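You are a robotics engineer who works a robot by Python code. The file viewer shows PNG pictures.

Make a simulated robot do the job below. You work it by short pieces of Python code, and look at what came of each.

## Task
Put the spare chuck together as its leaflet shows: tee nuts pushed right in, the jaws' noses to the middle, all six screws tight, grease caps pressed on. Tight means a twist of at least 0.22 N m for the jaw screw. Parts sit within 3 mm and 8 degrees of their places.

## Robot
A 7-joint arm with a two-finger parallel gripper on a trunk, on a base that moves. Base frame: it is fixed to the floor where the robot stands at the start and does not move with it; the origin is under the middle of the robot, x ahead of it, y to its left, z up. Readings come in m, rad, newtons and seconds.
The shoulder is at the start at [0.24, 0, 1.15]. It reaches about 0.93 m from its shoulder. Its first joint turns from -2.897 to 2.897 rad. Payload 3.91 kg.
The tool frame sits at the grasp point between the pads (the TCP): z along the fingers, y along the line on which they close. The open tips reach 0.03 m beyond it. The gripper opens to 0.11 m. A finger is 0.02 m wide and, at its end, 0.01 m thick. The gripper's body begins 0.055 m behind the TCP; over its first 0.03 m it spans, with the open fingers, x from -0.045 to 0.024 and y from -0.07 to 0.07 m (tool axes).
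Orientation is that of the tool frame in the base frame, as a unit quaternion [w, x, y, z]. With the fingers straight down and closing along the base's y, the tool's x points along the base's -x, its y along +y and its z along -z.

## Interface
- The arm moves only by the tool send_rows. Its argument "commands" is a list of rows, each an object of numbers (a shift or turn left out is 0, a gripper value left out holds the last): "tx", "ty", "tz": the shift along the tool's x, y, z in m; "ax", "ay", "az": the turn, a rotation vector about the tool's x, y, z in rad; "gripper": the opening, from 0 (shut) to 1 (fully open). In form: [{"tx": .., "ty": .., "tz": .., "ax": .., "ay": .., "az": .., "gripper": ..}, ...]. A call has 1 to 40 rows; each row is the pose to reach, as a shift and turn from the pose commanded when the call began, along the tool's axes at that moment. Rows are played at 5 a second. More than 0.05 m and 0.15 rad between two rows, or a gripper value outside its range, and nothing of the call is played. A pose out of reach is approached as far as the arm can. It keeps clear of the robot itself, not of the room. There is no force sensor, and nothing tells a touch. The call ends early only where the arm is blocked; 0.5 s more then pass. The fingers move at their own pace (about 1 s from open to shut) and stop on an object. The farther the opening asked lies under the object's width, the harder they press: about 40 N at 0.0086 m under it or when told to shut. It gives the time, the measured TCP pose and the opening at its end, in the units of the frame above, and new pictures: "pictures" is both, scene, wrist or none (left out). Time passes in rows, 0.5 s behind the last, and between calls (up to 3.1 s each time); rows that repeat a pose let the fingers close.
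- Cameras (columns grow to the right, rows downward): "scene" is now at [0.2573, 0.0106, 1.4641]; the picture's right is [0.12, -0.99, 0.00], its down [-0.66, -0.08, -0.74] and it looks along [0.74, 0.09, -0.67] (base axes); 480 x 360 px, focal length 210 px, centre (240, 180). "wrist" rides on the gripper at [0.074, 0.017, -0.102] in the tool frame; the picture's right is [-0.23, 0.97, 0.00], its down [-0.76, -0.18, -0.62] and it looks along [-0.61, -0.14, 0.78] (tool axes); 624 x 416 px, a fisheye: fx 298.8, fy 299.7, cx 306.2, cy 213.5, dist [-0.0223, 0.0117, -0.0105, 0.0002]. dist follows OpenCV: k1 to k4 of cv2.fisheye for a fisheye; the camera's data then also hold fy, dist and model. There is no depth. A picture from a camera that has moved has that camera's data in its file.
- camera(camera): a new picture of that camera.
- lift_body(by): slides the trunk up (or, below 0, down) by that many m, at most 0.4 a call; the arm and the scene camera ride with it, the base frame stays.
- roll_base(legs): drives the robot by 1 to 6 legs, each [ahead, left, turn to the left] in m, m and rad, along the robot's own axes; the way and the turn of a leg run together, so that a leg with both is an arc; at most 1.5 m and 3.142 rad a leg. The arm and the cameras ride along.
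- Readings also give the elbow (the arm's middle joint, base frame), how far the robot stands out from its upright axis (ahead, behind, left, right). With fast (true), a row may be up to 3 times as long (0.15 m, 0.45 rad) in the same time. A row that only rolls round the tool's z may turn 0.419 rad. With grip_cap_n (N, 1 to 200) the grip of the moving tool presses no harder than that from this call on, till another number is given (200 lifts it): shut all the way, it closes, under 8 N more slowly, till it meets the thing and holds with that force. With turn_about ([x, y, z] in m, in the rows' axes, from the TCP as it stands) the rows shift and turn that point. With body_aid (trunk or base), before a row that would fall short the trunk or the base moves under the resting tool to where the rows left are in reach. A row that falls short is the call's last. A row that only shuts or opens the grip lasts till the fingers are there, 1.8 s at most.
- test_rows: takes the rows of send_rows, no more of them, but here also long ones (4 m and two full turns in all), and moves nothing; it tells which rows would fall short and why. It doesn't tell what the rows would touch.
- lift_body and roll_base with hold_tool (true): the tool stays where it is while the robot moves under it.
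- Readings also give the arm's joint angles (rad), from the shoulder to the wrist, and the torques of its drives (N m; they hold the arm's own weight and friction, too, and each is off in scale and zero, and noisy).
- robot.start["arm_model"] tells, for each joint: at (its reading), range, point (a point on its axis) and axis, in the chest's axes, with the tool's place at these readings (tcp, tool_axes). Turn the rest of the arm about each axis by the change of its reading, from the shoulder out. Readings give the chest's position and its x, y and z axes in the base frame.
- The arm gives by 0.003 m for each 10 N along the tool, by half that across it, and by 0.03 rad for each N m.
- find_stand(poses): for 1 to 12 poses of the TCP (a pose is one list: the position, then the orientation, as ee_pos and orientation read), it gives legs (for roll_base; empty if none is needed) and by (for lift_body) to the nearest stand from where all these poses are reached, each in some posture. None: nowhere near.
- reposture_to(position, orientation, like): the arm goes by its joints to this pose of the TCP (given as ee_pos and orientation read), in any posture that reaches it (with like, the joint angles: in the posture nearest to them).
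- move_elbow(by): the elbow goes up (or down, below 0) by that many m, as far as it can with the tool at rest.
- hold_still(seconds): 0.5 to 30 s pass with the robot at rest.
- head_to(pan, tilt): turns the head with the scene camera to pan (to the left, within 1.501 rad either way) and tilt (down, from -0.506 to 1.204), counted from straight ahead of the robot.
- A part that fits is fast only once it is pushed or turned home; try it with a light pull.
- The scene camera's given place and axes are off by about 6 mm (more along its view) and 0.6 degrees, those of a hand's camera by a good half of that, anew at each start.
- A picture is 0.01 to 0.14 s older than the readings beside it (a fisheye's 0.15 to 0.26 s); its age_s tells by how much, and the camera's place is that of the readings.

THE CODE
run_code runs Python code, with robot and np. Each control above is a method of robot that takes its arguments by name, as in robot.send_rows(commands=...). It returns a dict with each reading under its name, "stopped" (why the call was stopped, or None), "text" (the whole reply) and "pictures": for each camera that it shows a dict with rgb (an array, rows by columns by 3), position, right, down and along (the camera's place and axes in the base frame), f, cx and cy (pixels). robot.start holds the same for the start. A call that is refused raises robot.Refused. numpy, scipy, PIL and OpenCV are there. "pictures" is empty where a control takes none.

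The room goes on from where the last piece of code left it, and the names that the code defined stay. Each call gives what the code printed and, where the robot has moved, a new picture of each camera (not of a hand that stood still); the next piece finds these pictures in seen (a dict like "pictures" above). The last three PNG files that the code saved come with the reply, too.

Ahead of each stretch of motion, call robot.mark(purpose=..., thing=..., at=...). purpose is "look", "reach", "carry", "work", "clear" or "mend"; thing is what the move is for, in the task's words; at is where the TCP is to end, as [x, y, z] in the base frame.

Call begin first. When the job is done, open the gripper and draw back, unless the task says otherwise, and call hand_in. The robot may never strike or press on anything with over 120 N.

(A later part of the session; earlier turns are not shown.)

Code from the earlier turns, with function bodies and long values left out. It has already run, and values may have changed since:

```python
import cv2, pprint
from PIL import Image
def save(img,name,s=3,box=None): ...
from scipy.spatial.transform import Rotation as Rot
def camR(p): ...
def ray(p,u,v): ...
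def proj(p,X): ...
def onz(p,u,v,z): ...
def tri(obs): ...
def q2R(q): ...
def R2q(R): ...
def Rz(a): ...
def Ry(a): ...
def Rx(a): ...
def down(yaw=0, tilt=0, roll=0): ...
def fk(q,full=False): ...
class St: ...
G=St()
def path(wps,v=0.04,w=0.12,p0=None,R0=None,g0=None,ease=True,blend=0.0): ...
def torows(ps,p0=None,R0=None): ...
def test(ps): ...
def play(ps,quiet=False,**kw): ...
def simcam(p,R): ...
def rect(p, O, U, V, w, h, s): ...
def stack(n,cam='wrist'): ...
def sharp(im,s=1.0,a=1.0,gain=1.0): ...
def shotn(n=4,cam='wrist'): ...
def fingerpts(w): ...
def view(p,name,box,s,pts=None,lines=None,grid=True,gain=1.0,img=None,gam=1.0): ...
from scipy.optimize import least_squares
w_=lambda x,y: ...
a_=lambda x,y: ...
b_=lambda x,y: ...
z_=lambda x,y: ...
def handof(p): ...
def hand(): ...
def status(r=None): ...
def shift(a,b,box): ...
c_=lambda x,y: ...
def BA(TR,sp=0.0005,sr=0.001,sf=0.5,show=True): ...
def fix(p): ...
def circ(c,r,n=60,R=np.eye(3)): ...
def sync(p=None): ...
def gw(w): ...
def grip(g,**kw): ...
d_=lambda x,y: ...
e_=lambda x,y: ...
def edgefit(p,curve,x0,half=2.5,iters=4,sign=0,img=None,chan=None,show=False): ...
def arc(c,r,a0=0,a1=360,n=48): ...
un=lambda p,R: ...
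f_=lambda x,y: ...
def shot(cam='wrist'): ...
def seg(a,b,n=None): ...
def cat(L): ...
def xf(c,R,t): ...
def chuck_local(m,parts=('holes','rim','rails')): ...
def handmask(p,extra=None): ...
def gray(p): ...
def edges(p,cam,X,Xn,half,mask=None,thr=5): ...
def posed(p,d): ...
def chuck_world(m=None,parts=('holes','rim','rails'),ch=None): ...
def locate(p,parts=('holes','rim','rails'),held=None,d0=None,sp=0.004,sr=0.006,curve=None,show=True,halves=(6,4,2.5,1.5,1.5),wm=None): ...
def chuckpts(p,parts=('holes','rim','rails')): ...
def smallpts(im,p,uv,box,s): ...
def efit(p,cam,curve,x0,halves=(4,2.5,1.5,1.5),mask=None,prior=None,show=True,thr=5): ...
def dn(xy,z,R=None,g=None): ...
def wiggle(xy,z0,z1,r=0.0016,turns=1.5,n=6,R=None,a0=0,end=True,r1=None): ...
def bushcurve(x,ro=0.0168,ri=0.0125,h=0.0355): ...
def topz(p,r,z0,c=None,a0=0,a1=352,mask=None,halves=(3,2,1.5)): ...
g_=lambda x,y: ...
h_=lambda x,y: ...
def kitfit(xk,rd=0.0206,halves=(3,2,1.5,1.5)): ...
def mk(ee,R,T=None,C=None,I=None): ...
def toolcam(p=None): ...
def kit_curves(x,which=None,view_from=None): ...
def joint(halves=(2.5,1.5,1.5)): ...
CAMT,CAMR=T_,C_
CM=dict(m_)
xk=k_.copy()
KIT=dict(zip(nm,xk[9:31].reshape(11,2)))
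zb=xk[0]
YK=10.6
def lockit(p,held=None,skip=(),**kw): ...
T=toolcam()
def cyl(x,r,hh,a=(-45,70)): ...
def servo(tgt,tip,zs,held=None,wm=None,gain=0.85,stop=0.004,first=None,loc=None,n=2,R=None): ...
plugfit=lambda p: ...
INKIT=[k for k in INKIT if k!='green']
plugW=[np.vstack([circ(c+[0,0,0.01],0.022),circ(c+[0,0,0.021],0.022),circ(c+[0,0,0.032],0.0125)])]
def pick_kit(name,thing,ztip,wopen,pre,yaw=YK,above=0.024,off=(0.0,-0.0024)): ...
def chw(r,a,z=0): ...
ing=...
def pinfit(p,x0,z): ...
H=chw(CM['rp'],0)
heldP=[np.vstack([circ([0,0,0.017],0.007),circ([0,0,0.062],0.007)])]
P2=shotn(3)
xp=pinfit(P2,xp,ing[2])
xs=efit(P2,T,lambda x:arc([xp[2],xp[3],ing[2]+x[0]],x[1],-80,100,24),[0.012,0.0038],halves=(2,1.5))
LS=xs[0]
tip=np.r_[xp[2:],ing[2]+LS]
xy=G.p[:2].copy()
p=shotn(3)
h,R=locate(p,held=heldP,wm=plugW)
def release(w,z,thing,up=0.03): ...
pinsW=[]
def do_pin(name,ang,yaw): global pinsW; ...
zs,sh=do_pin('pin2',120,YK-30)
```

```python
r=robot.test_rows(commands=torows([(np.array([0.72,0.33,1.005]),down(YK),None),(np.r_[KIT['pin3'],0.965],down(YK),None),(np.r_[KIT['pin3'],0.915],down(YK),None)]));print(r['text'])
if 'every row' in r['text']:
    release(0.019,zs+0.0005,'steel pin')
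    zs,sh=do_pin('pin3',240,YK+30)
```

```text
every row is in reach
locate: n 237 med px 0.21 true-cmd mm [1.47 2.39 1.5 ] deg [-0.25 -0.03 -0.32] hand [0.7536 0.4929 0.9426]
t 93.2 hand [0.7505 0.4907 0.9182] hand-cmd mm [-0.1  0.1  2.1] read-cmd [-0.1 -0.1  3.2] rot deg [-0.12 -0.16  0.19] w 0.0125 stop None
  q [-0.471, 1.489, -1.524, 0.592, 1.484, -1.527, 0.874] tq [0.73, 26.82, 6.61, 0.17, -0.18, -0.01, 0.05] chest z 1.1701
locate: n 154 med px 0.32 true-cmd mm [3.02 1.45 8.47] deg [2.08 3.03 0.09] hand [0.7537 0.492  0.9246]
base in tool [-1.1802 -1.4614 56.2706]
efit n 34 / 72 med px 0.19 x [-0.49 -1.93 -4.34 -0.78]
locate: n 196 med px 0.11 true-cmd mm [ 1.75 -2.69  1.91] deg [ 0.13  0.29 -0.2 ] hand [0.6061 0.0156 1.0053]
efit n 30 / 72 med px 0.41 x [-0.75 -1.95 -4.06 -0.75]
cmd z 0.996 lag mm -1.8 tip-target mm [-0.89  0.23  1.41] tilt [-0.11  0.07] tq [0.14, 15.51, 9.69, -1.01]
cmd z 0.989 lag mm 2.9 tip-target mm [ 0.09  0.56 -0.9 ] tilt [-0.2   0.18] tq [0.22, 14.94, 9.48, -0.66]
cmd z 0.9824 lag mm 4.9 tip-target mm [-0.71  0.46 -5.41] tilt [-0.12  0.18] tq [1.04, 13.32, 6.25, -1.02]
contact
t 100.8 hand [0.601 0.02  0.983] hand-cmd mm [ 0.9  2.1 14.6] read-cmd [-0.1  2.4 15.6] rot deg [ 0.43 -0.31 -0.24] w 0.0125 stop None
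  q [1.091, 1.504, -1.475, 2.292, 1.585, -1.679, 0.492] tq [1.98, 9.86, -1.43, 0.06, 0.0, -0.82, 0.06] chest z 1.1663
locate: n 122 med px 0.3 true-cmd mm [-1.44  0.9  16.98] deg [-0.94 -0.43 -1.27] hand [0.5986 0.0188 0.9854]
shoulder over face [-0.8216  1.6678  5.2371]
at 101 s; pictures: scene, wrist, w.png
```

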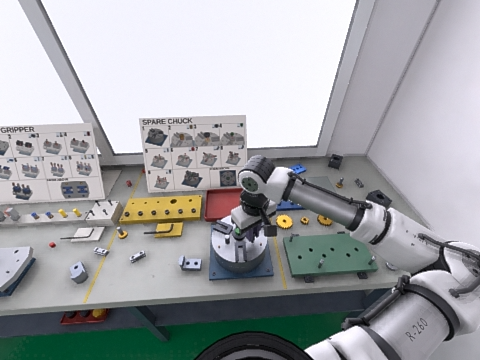

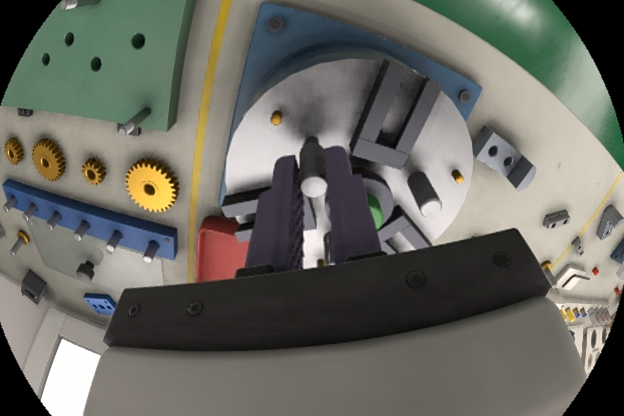

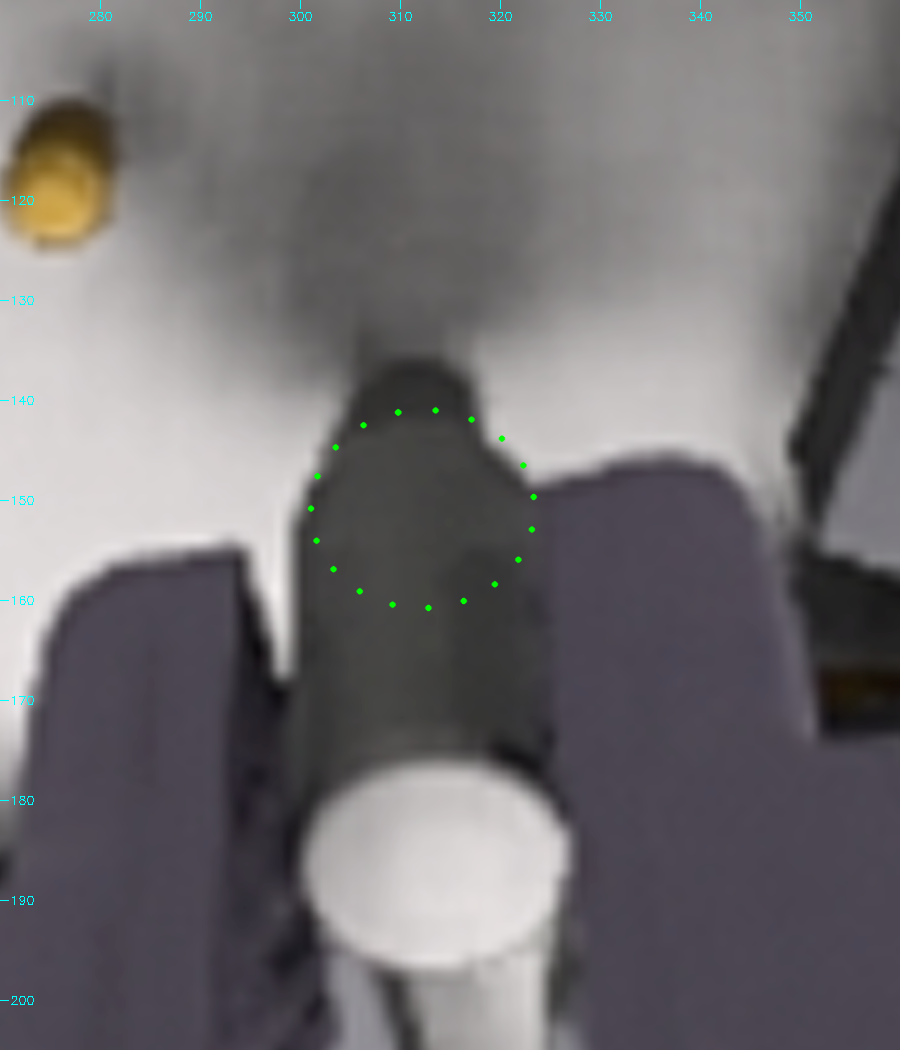

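```python
def locate(p,parts=('holes','rim','rails'),held=None,d0=None,sp=0.002,sr=0.002,curve=None,show=True,halves=(5,3.5,2.5,1.5,1.5),wm=None,off=None):
    X,Xn=chuck_world(parts=parts) if curve is None else curve;mask=handmask(p,held)
    dr=np.r_[p['rd'][0]-p['ee'],Rot.from_matrix(p['rd'][1]@p['R'].T).as_rotvec()]
    if off is not None: dr[:3]+=off
    d=dr.copy() if d0 is None else np.array(d0,float);dp=np.r_[d[:3],dr[3:]]
    if wm is not None:
        cc=mk(*posed(p,d));m2=np.zeros_like(mask)
        for P in wm: cv2.fillConvexPoly(m2,cv2.convexHull(proj(cc,P).astype(np.int32)),1)
        mask=mask|cv2.dilate(m2,np.ones((7,7),np.uint8))
    best=None
    for trial in range(5):
        d=dp.copy() if d0 is None else np.array(d0,float)
        if trial: d[:3]+=0.0017*np.array([[1,1,0],[-1,1,0],[1,-1,0],[-1,-1,0]][trial-1])
        for half in halves:
            tg,n,ok=edges(p,mk(*posed(p,d)),X,Xn,half,mask);sc=max(0.7,half/2.5)
            def f(d):
                e=((proj(mk(*posed(p,d)),X[ok])-tg[ok])*n[ok]).sum(1)/0.6
                return np.r_[np.sign(e)*sc*np.sqrt(np.log1p((e/sc)**2)),(d-dp)[:3]/sp,(d-dp)[3:]/sr*2]
            s=least_squares(f,d,x_scale=1e-3,max_nfev=15);d=s.x
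        e=np.abs(((proj(mk(*posed(p,d)),X[ok])-tg[ok])*n[ok]).sum(1));score=(e<0.5).sum()
        if best is None or score>best[0]: best=(score,d,ok.sum(),np.median(e))
        if best[3]<0.24 and best[0]>110: break
    score,d,n_,med=best
    p['dv']=d;fix(p);p['true']=posed(p,d);p['score']=score
    if show or med>0.3 or score<80: print('locate: good',score,'of',n_,'med px',np.round(med,2),'true-cmd mm',np.round(d[:3]*1e3,2),'true-read',np.round((d-dr)[:3]*1e3,1),np.round(np.degrees(d-dr)[3:],2),'hand',p['true'][0])
    return p['true']
pinsW=pinsW[:2];H=chw(CM['rp'],240)
p=shotn(3);h,R=locate(p,held=heldP,wm=plugW+pinsW)
tz=h[2]-H[2];print('tip z in tool',tz,'hole in tool',R.T@(H-h)*1e3)
bz=tz-LS
xp=efit(p,T,lambda x:cat([arc([x[0],x[1],bz-xk[4]],xk[3],120,260,24),arc([x[2],x[3],bz],xk[3],-45,70,24)]),[0,0,0,0],halves=(3,2,1.5))
robot.mark(purpose='mend',thing='steel pin',at=[*H[:2],h[2]+0.006])
xy=G.p[:2].copy()
play([dn(xy,0.976),dn(xy,0.985),dn(xy+[0.002,0.001],0.994),dn(xy+[0.003,0.002],0.994),dn(xy+[0.003,0.002],0.989)])
P2=shotn(3);h,R=locate(P2,held=heldP,wm=plugW+pinsW)
xp=efit(P2,T,lambda x:cat([arc([x[0],x[1],bz-xk[4]],xk[3],120,260,24),arc([x[2],x[3],bz],xk[3],-45,70,24)]),xp,halves=(3,2,1.5))
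view(P2,'w.png',(270,100,360,205),10,gam=.8,pts=np.vstack([proj(T,circ([*xp[2:],bz],xk[3],20)),proj(T,circ([*xp[:2],bz-xk[4]],xk[3],20)),proj(P2,circ(H,0.005,16))]))
```

```text
locate: good 147 of 157 med px 0.11 true-cmd mm [ 0.03 -1.03 14.98] true-read [-0.9 -3.1  0.4] [-0.04 -0.01 -0.  ] hand [0.6001 0.0169 0.9834]
tip z in tool 0.06075457169861587 hole in tool [-3.5151 -1.4222 60.785 ]
efit n 41 / 48 med px 0.2 x [-3.06 -0.69 -0.9  -0.54]
t 102.2 hand [0.603  0.0208 0.9919] hand-cmd mm [-0.1  0.9  2.9] read-cmd [-0.2  0.7  4. ] rot deg [ 0.1   0.24 -0.25] w 0.0124 stop None
  q [1.077, 1.538, -1.447, 2.276, 1.63, -1.686, 0.497] tq [0.31, 14.27, 9.43, -0.49, -0.27, 0.06, 0.09] chest z 1.1618
locate: good 159 of 174 med px 0.19 true-cmd mm [ 0.64 -1.57  2.79] true-read [ 0.7 -2.4 -0.1] [-0.01 -0.01  0.01] hand [0.6037 0.0183 0.9918]
efit n 42 / 48 med px 0.15 x [-4.98 -0.95 -2.07 -0.57]
at 102 s; pictures: scene, wrist, w.png
```

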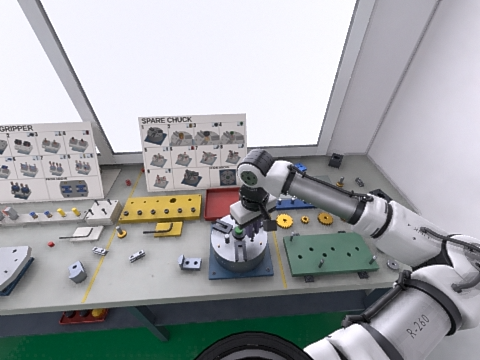

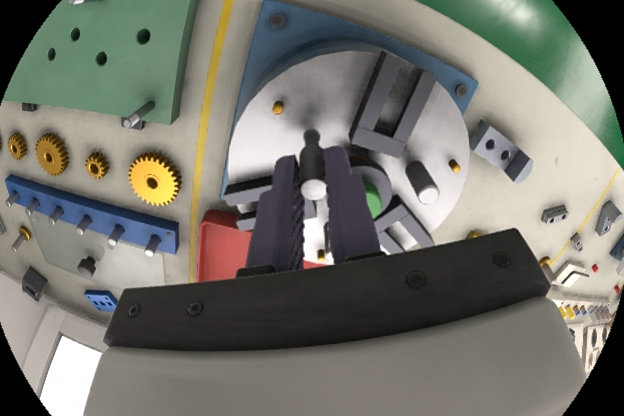

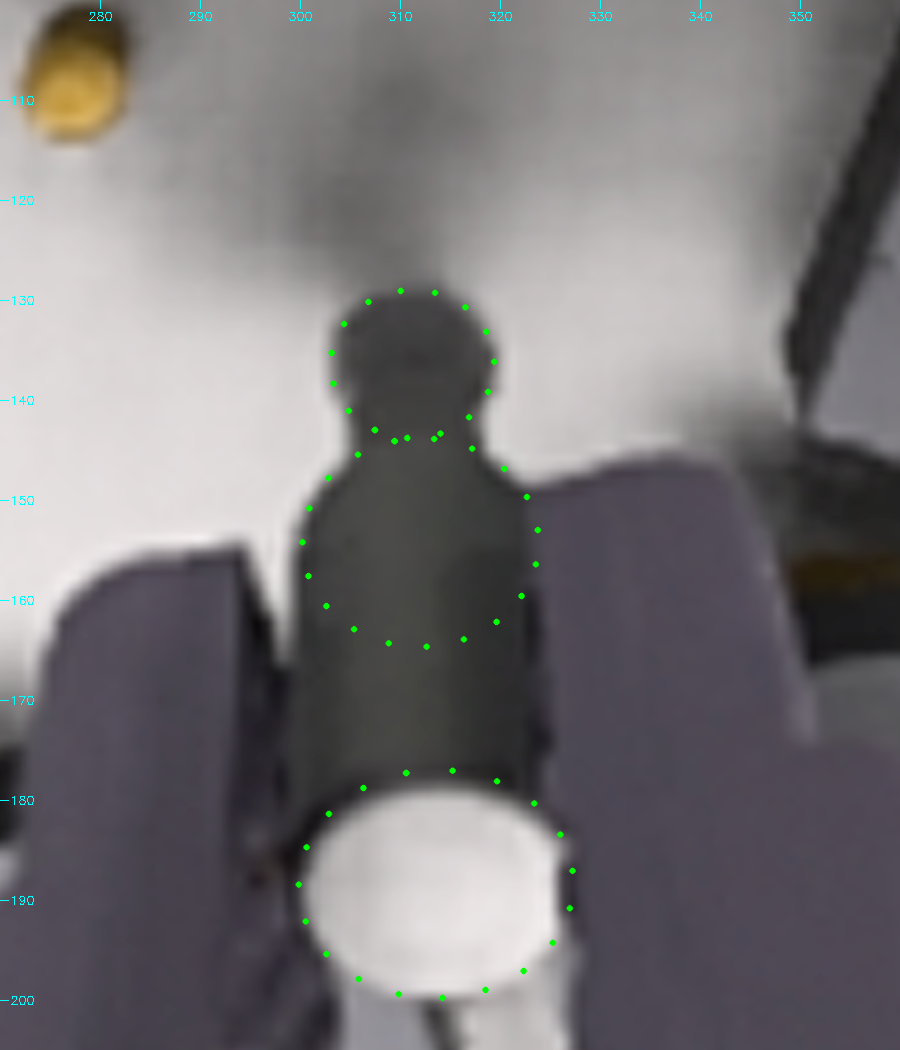

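```python
def lockit(p,held=None,skip=(),**kw):
    return locate(p,curve=kit_curves(xk,[k for k in INKIT if k not in skip],p['position']),held=held,off=[0.0008,0.001,-0.0012],**kw)
cand=[q for q in G.pics if q['cam']=='wrist' and abs(q['w']-0.0125)<0.001]
for q in cand: print(q['id'],q['cmd'][0],end='; ')
Q=[q for q in cand if q['cmd'][0][1]>0.48][0];Q1=[q for q in cand if abs(q['cmd'][0][1]-0.395)<0.01][0]
Q['dv']=np.zeros(6);fix(Q);h,R=lockit(Q);print(R.T@(np.r_[KIT['pin3'],zb]-h)*1e3)
ims=[view(q,None,(290,125,340,205),8,gam=.7) for q in (Q1,Q,[q for q in cand if q['id']>Q['id']][0],p,P2)]
Image.fromarray(np.hstack(ims)).save('w.png')
view(Q,'w2.png',(0,0,624,260),2.6,pts=proj(Q,kit_curves(xk,INKIT+['pin3'],Q['position'])[0]))
```

```text
39 [0.7698 0.3953 0.9151]; 40 [0.6605 0.066  0.9949]; 41 [0.6597 0.0669 0.9855]; 42 [0.6596 0.0666 0.9795]; 43 [0.6601 0.0666 0.9755]; 44 [0.6605 0.0667 0.9679]; 45 [0.661  0.0667 0.9609]; 46 [0.661  0.0667 0.9559]; 48 [0.7591 0.4422 0.9161]; 49 [0.5909 0.0906 0.9949]; 50 [0.5917 0.0894 0.9875]; 51 [0.591  0.0887 0.9805]; 52 [0.5909 0.0887 0.9739]; 53 [0.5909 0.0887 0.9599]; 55 [0.7507 0.4906 0.9161]; 56 [0.6043 0.0183 1.0034]; 57 [0.5994 0.0186 0.996 ]; 58 [0.6001 0.0184 0.989 ]; 59 [0.6001 0.0179 0.9824]; 60 [0.6001 0.0179 0.9684]; 61 [0.6001 0.0179 0.9684]; 62 [0.6031 0.0199 0.989 ]; locate: good 153 of 199 med px 0.29 true-cmd mm [0.49 3.26 0.19] true-read [-0.2  2.2 -0.7] [-0.   -0.   -0.03] hand [0.7512 0.4938 0.9163]
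[-0.6791 -1.0262 47.9984]
at 102 s; pictures: w.png, w2.png
```

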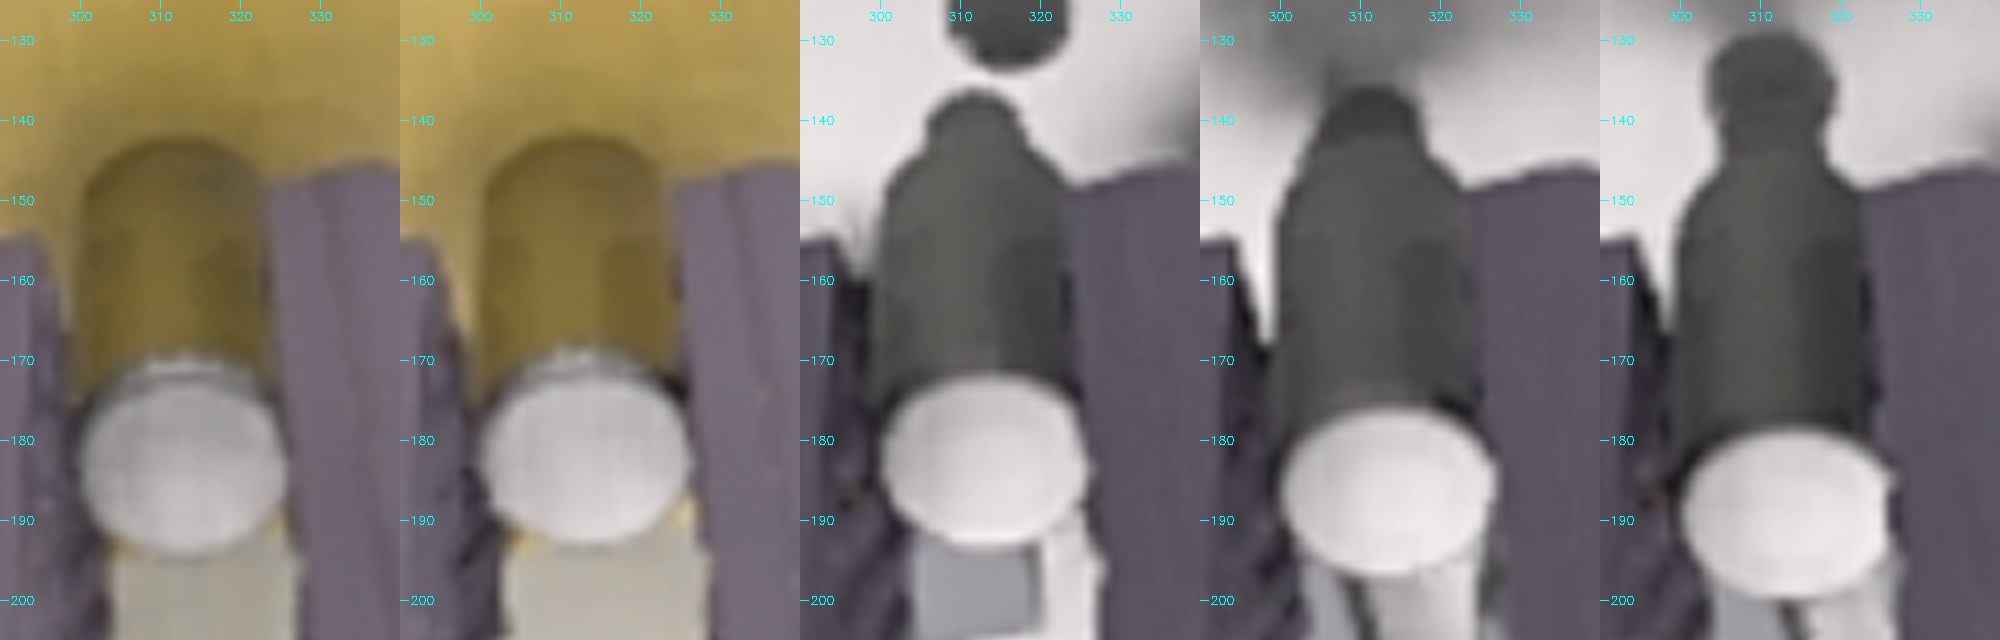

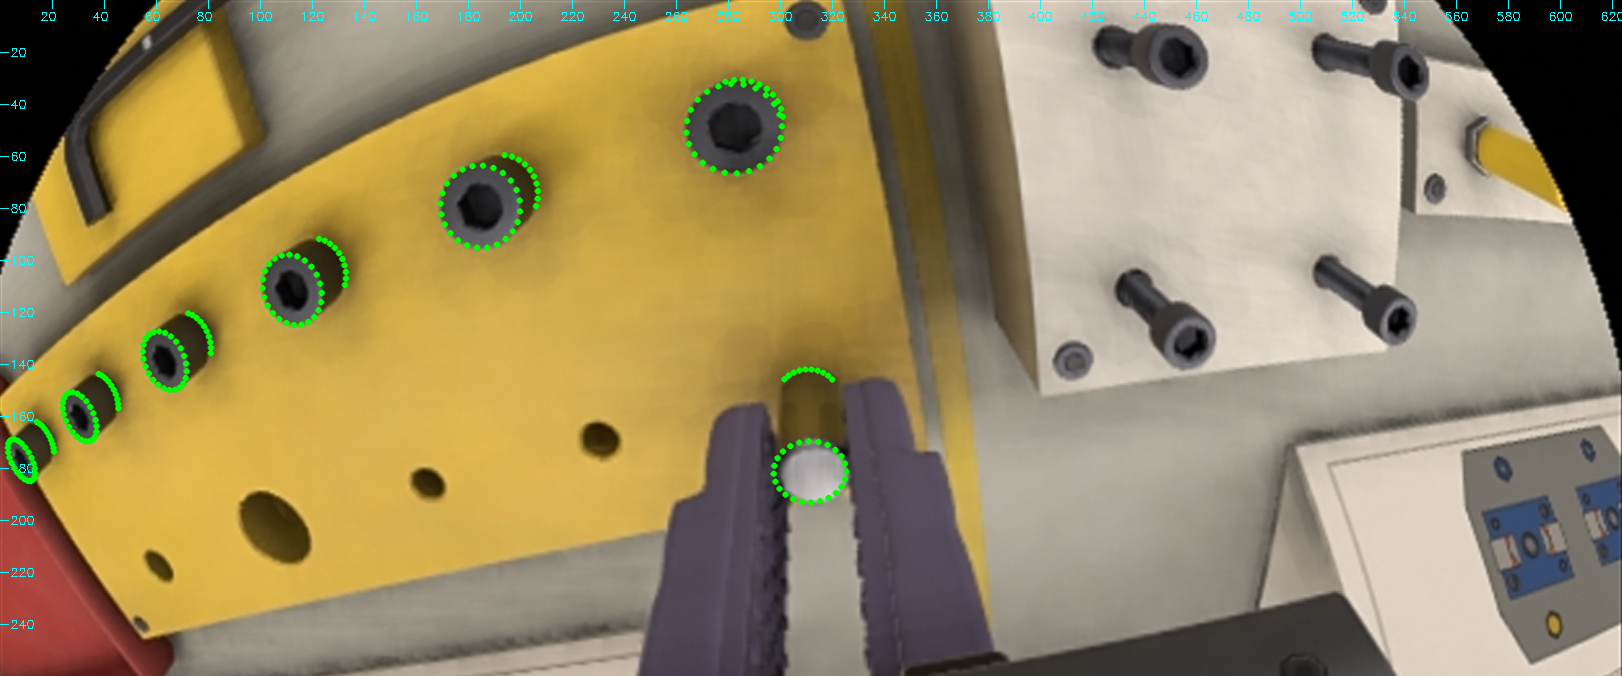

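```python
base=np.array([-0.0002,-0.0002,0.0435]);tip=base+[0.0004,0,LS];zs=H[2]+base[2]
robot.mark(purpose='carry',thing='steel pin',at=[*H[:2],zs])
xy=H[:2]+[-0.0003,0.0012]
play([dn(xy,0.990,down(YK+38)),dn(xy,0.990,down(YK+49)),dn(xy,0.989,down(YK+60)),dn(xy,0.985,down(YK+60))])
P2=shotn(3);h,R=locate(P2,held=heldP,wm=plugW+pinsW);print((h+R@tip-H)*1e3)
view(P2,'w.png',(270,100,360,205),10,gam=.8,pts=np.vstack([proj(T,circ(base,xk[3],20)),proj(T,circ(tip,0.0038,14)),proj(P2,circ(H,0.005,16))]))
```

```text
t 103.4 hand [0.6046 0.0202 0.985 ] hand-cmd mm [0.9 0.5 0. ] read-cmd [-0.2 -1.5  1.5] rot deg [0.04 0.04 0.04] w 0.0124 stop None
  q [1.079, 1.543, -1.436, 2.274, 1.637, -1.689, -0.035] tq [0.28, 14.72, 9.47, -0.33, -0.28, 0.01, 0.1] chest z 1.152
locate: good 148 of 160 med px 0.2 true-cmd mm [ 1.68 -3.36  1.75] true-read [ 0.8 -3.9  1.7] [-0.01 -0.    0.04] hand [0.6054 0.0163 0.9868]
[ 1.46   -2.3885  8.0127]
at 103 s; pictures: scene, wrist, w.png
```

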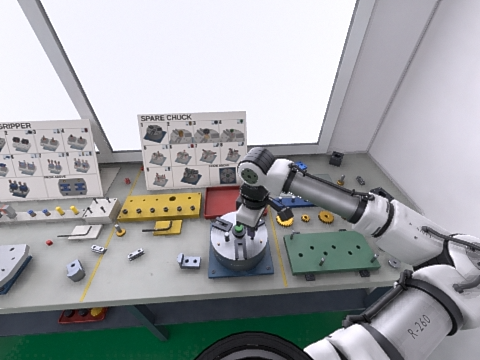

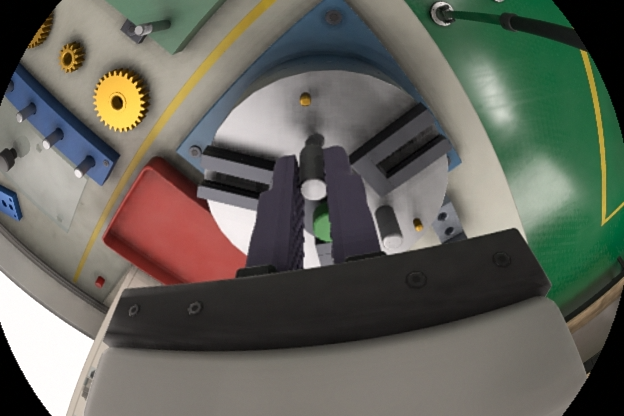

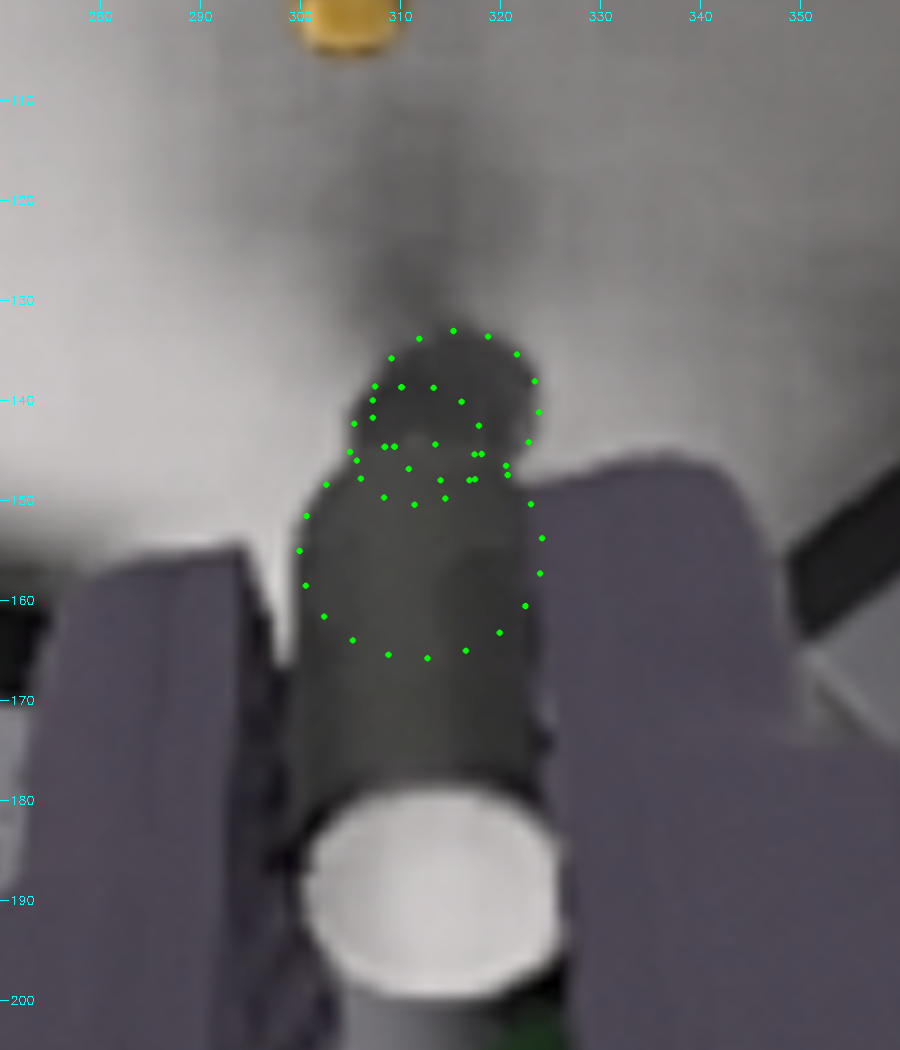

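```python
p=servo(H,tip,[0.9805,0.9765,0.973,0.969],heldP,plugW+pinsW,first=P2,stop=0.004,gain=0.95)
view(p,'w.png',(270,100,360,205),10,gam=.8,pts=np.vstack([proj(T,circ(base,xk[3],20)),proj(p,circ(H,0.005,16))]))
```

```text
cmd z 0.9805 lag mm 0.6 tip-target mm [0.19 0.23 2.33] tilt [-0.1   0.06] tq [0.96, 15.47, 9.86, -0.31]
cmd z 0.9765 lag mm 1.9 tip-target mm [ 0.16 -0.31 -0.33] tilt [-0.07  0.14] tq [0.18, 14.99, 9.45, -0.42]
cmd z 0.973 lag mm 1.7 tip-target mm [-0.31 -0.09 -4.05] tilt [ 0.04 -0.09] tq [-0.49, 14.87, 9.19, -0.42]
cmd z 0.969 lag mm 2.3 tip-target mm [-0.23 -0.17 -7.41] tilt [ 0.04 -0.06] tq [0.41, 14.36, 9.38, -0.49]
at 107 s; pictures: scene, wrist, w.png
```

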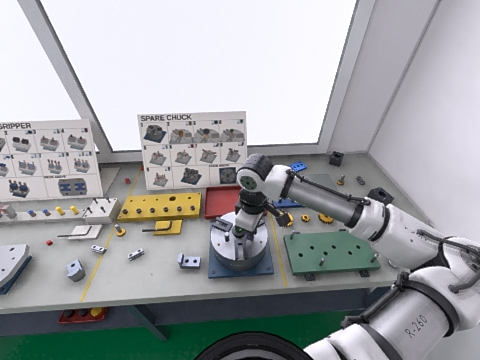

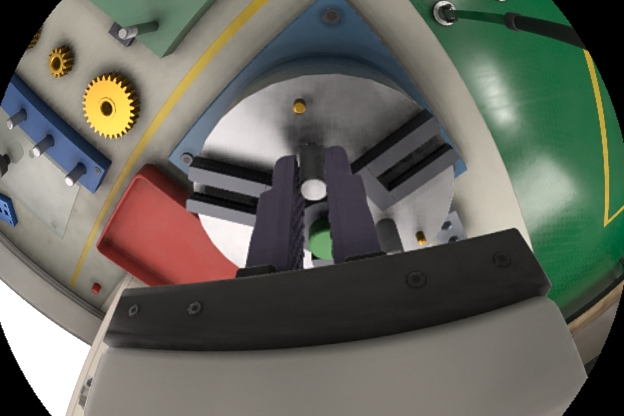

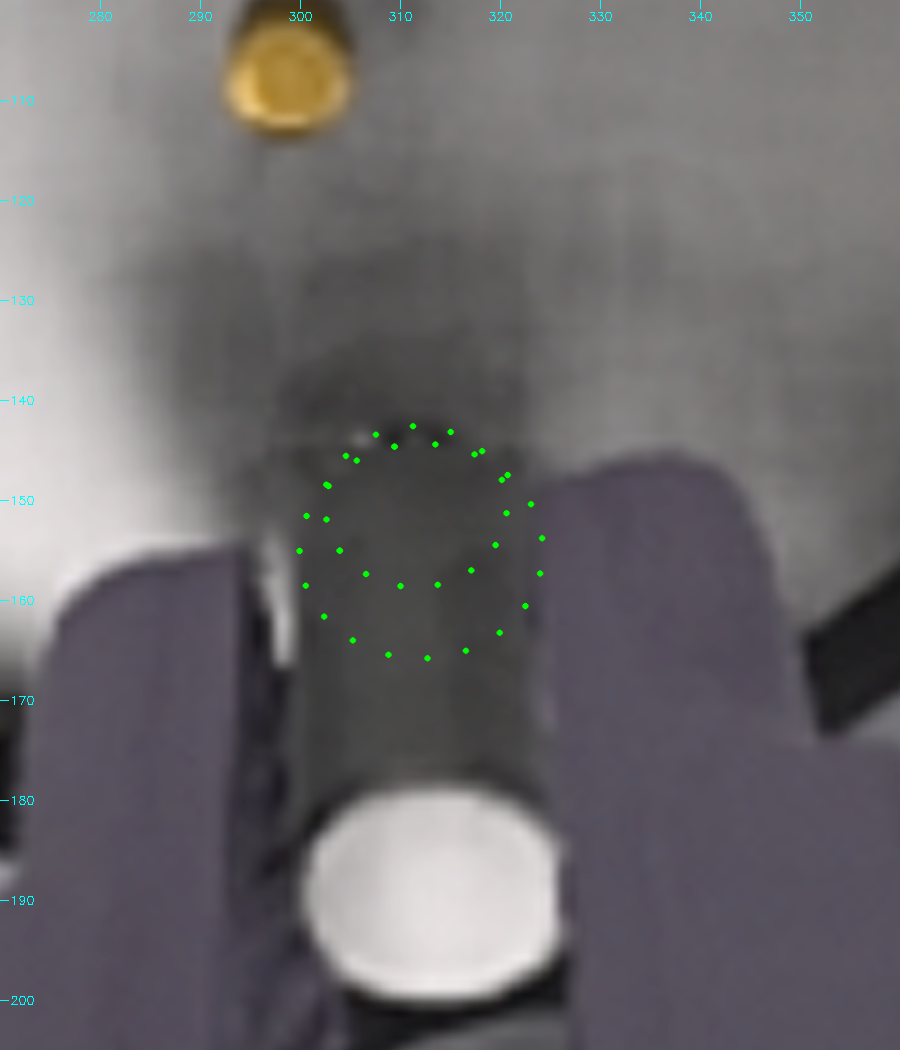

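```python
robot.mark(purpose='work',thing='steel pin',at=[*H[:2],zs]);xy=G.p[:2].copy()
play([dn(xy,zs-0.003),dn(xy,zs-0.008),dn(xy,zs-0.012)])
p=shotn(3);h,R=locate(p,held=heldP,wm=plugW+pinsW);print('shoulder over face',(h+R@base-H)*1e3)
pinsW.append(np.vstack([circ(H,0.007),circ(H+[0,0,0.031],0.007)]))
release(0.018,h[2]-0.0005,'steel pin',0.06)
play(path([((*xy,1.0),None,None,0.02),((0.60,0.03,1.04),down(YK+40),gw(0.026))]))
P3=shotn(4);locate(P3,wm=plugW+pinsW)
for a in (0,120,240):
    Hh=chw(CM['rp'],a);efit(P3,P3,lambda x:arc(Hh+x,0.0058),[0,0,0.030],prior=[.0005,.0005,.01],mask=handmask(P3),halves=(3,2,1.5))
robot.mark(purpose='look',thing='third grease cap',at=G.p.tolist())
r=robot.head_to(pan=0.85,tilt=0.66);G.last=r
SL=shotn(6,'scene');save(SL['rgb'],'s.png',3.5,(0,80,480,360))
```

```text
t 107.6 hand [0.6022 0.0214 0.9687] hand-cmd mm [-0.1 -0.7 14.6] read-cmd [-0.6  0.3 15.4] rot deg [-0.08 -0.17 -0.17] w 0.0124 stop None
  q [1.077, 1.515, -1.482, 2.283, 1.585, -1.674, -0.026] tq [-0.97, 9.21, -0.08, -0.54, -0.41, 1.14, 0.02] chest z 1.1521
locate: good 142 of 155 med px 0.2 true-cmd mm [ 1.32 -3.56 13.09] true-read [ 1.4 -2.8 -1.5] [-0.   -0.01  0.04] hand [0.6036 0.0185 0.9672]
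shoulder over face [-0.0073  0.1176  1.0871]
t 110.7 hand [0.5974 0.0309 1.0407] hand-cmd mm [-2.6  0.9  0.7] read-cmd [-1.5  0.3  2. ] rot deg [-0.18 -0.02  0.02] w 0.0265 stop None
  q [1.045, 1.639, -1.312, 2.257, 1.787, -1.726, 0.356] tq [0.69, 14.53, 9.39, -1.69, -0.15, -0.01, 0.02] chest z 1.15
locate: good 103 of 172 med px 0.41 true-cmd mm [-0.71 -2.16 -2.49] true-read [ 1.9 -3.  -3.2] [ 0.02 -0.03  0.1 ] hand [0.5993 0.0278 1.0375]
efit n 31 / 48 med px 0.24 x [-0.01 -0.   29.94]
numpy/_core/fromnumeric.py:3860: RuntimeWarning: Mean of empty slice.
  return _methods._mean(a, axis=axis, dtype=dtype,
numpy/_core/_methods.py:144: RuntimeWarning: invalid value encountered in scalar divide
  ret = ret.dtype.type(ret / rcount)
efit n 0 / 48 med px nan x [ 0.  0. 30.]
efit n 46 / 48 med px 0.32 x [-1.83 -1.   34.87]
at 112 s; pictures: scene, wrist, s.png
```

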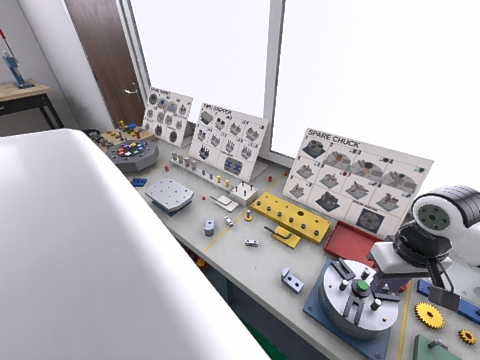

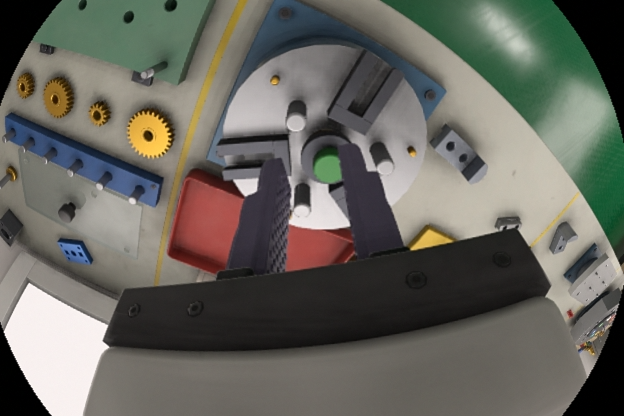

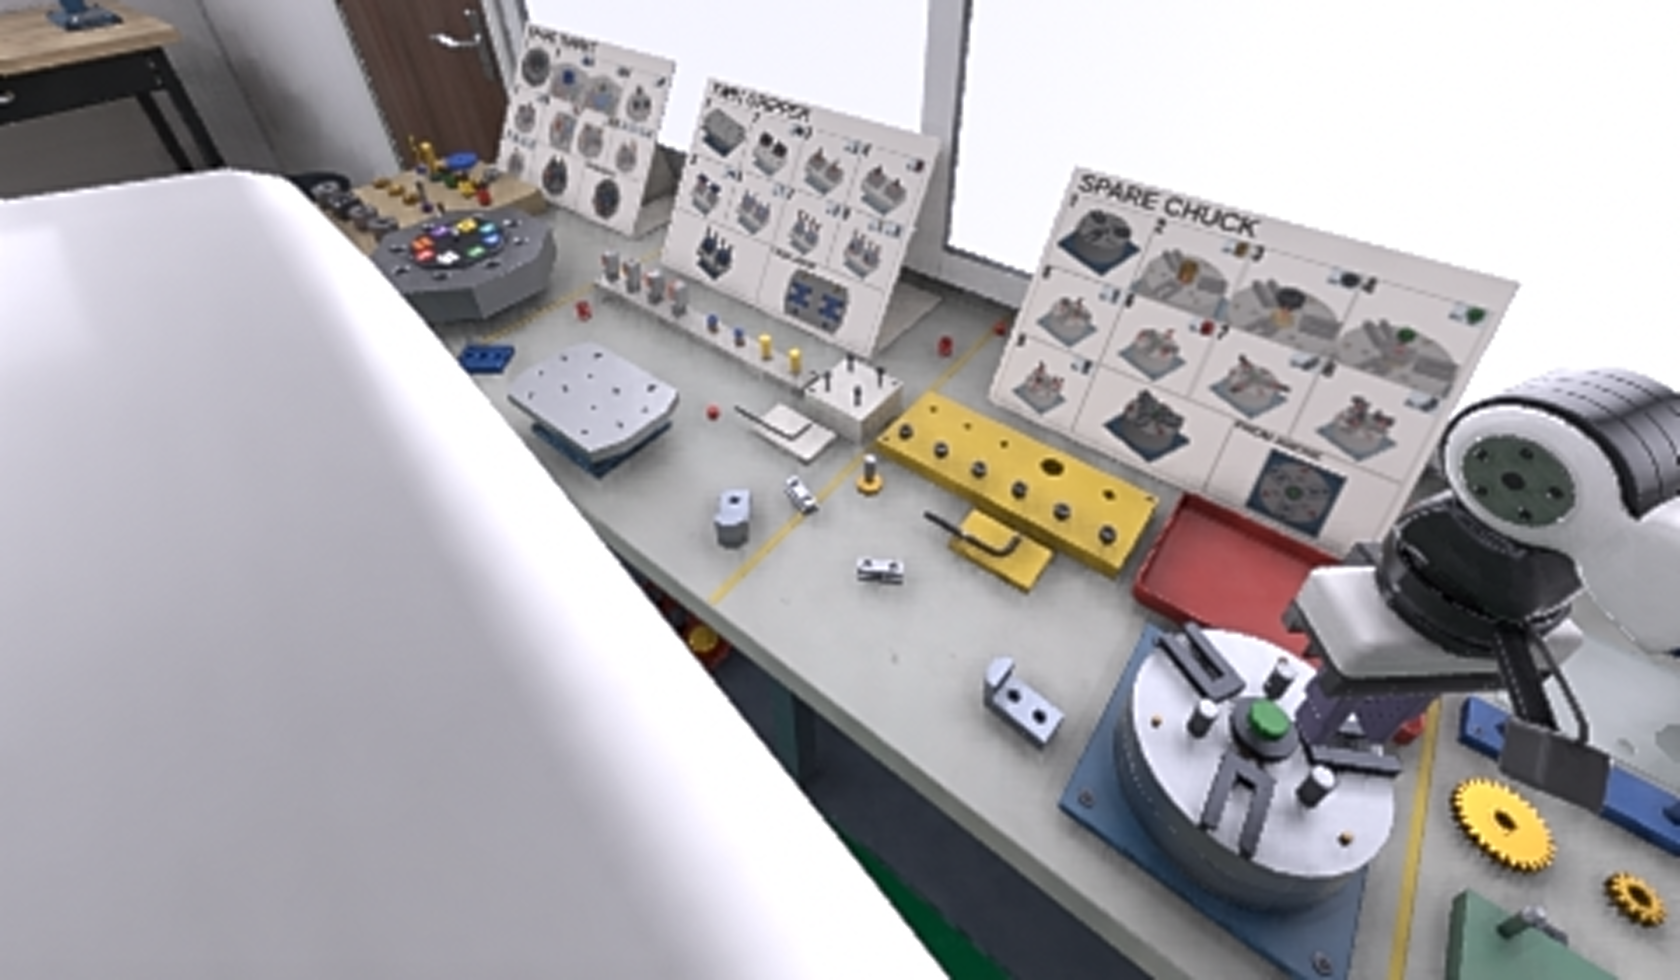

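```python
for k,(u,v) in dict(cap3=(998,328),spring=(945,347),cap1=(713,412),red2=(583,311),leafBL=(990,395),leaf2BR=(873,358),leaf2back=(941,297)).items(): print(k,onz(SL,u/3.5,80+v/3.5,0.855))
view(SL,'s.png',(240,140,320,200),14)
locate(P3,wm=plugW+pinsW,off=[0.001,-0.003,0.001])
L=[proj(P3,circ(chw(CM['rp'],a,0.0305),0.0058,30)) for a in (0,120,240)]+[proj(P3,circ(chw(CM['rp'],a,0),0.0065,30)) for a in (0,120,240)]
view(P3,'w.png',(210,30,440,240),6,pts=chuckpts(P3),lines=L)
```

```text
cap3 [0.9605 0.5561 0.855 ]
spring [0.8704 0.576  0.855 ]
cap1 [0.5563 0.6764 0.855 ]
red2 [0.535  0.9875 0.855 ]
leafBL [0.8385 0.4703 0.855 ]
leaf2BR [0.779  0.6238 0.855 ]
leaf2back [0.9586 0.664  0.855 ]
locate: good 101 of 173 med px 0.42 true-cmd mm [-0.71 -2.22 -2.27] true-read [ 0.9 -0.1 -4. ] [ 0.02 -0.03  0.1 ] hand [0.5993 0.0278 1.0377]
at 112 s; pictures: s.png, w.png
```

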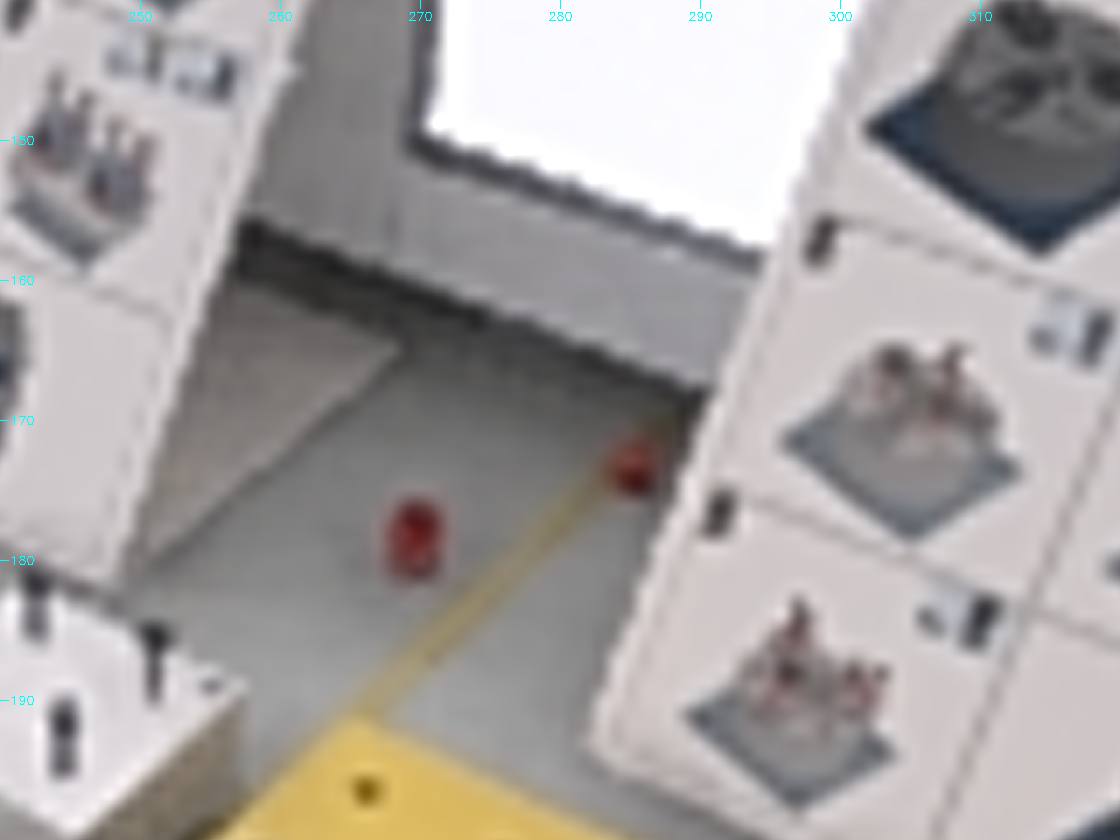

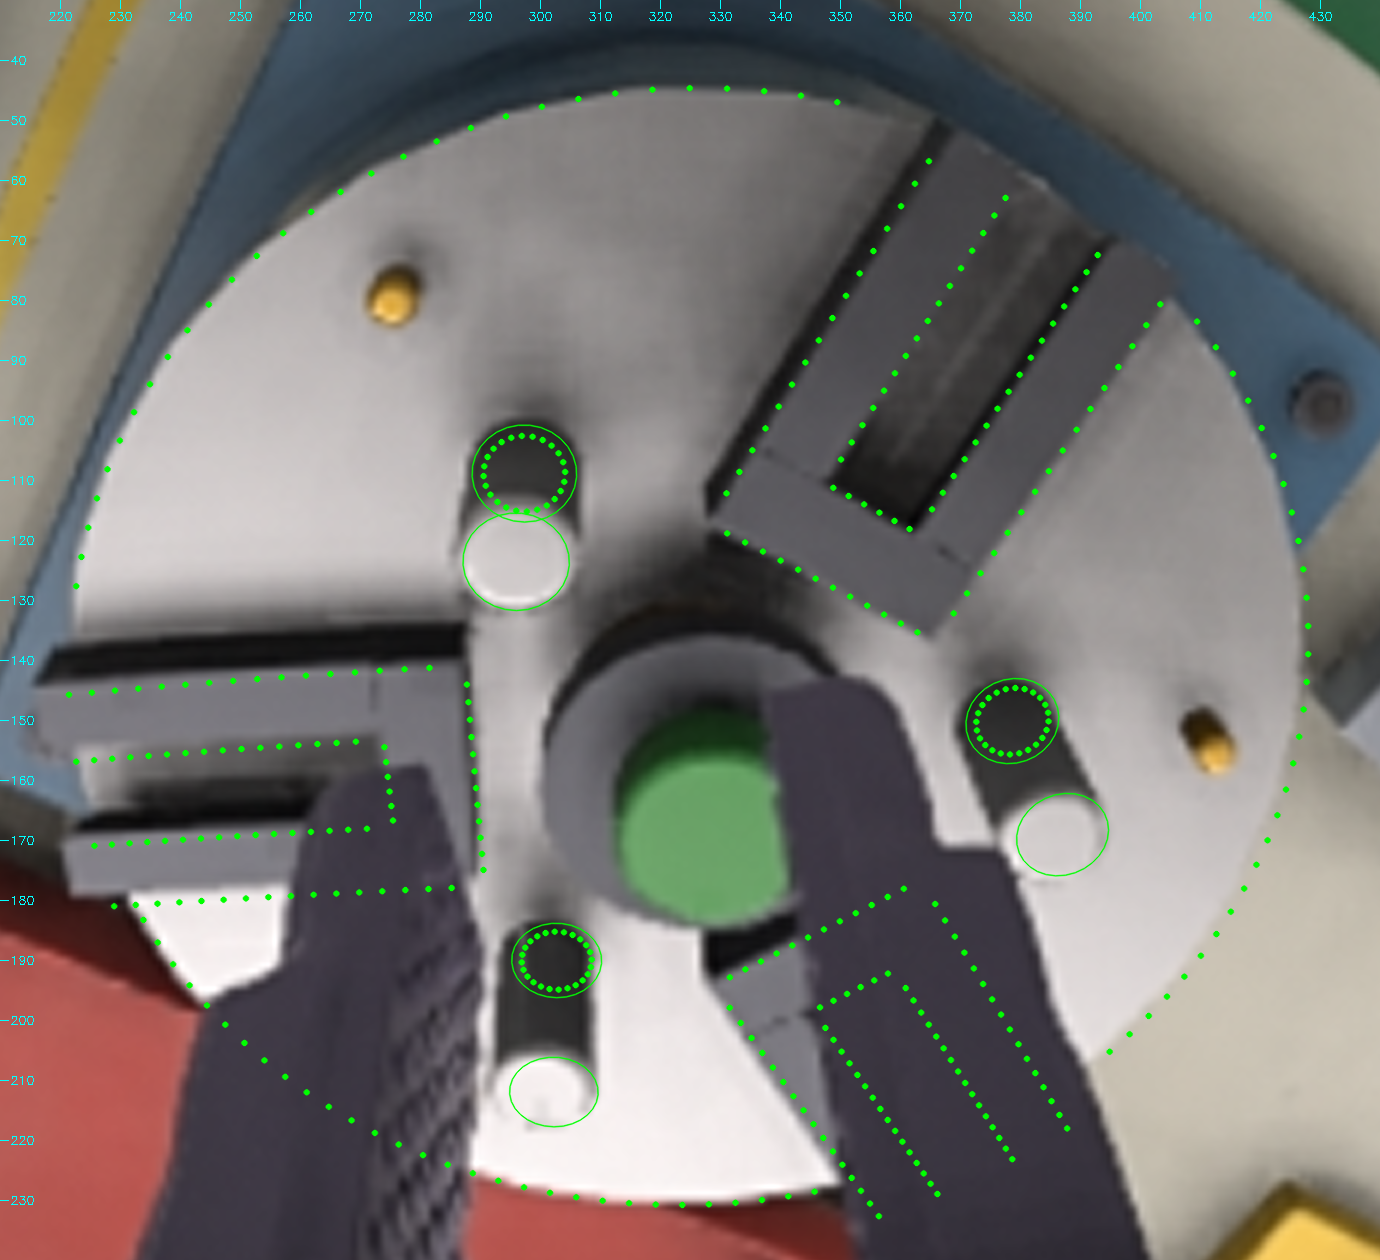

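```python
def pins_curves(): return cat([arc(chw(CM['rp'],a,0.0305),0.0058,0,345,24) for a in (0,120,240)])
for sr in (0.01,0.05):
    locate(P3,parts=('rim','rails'),wm=plugW+pinsW,sr=sr,sp=0.005,halves=(5,4,3,2,1.5,1.5))
view(P3,'w.png',(210,30,440,240),6,pts=chuckpts(P3,('rim','rails')),lines=[proj(P3,circ(chw(CM['rp'],a,0.0305),0.0058,30)) for a in (0,120,240)])
now=seen['wrist'];print(shift(P3,now,(220,40,430,130)))
```

```text
locate: good 179 of 200 med px 0.2 true-cmd mm [-0.62 -1.84 -1.27] true-read [ 2.  -2.7 -2. ] [-0.09  0.01  1.07] hand [0.5994 0.0282 1.0387]
locate: good 183 of 201 med px 0.2 true-cmd mm [-0.38 -1.81 -1.19] true-read [ 2.2 -2.7 -1.9] [-0.12  0.12  1.16] hand [0.5996 0.0282 1.0388]
[-0.3601 -0.3357]
at 112 s; pictures: w.png
```

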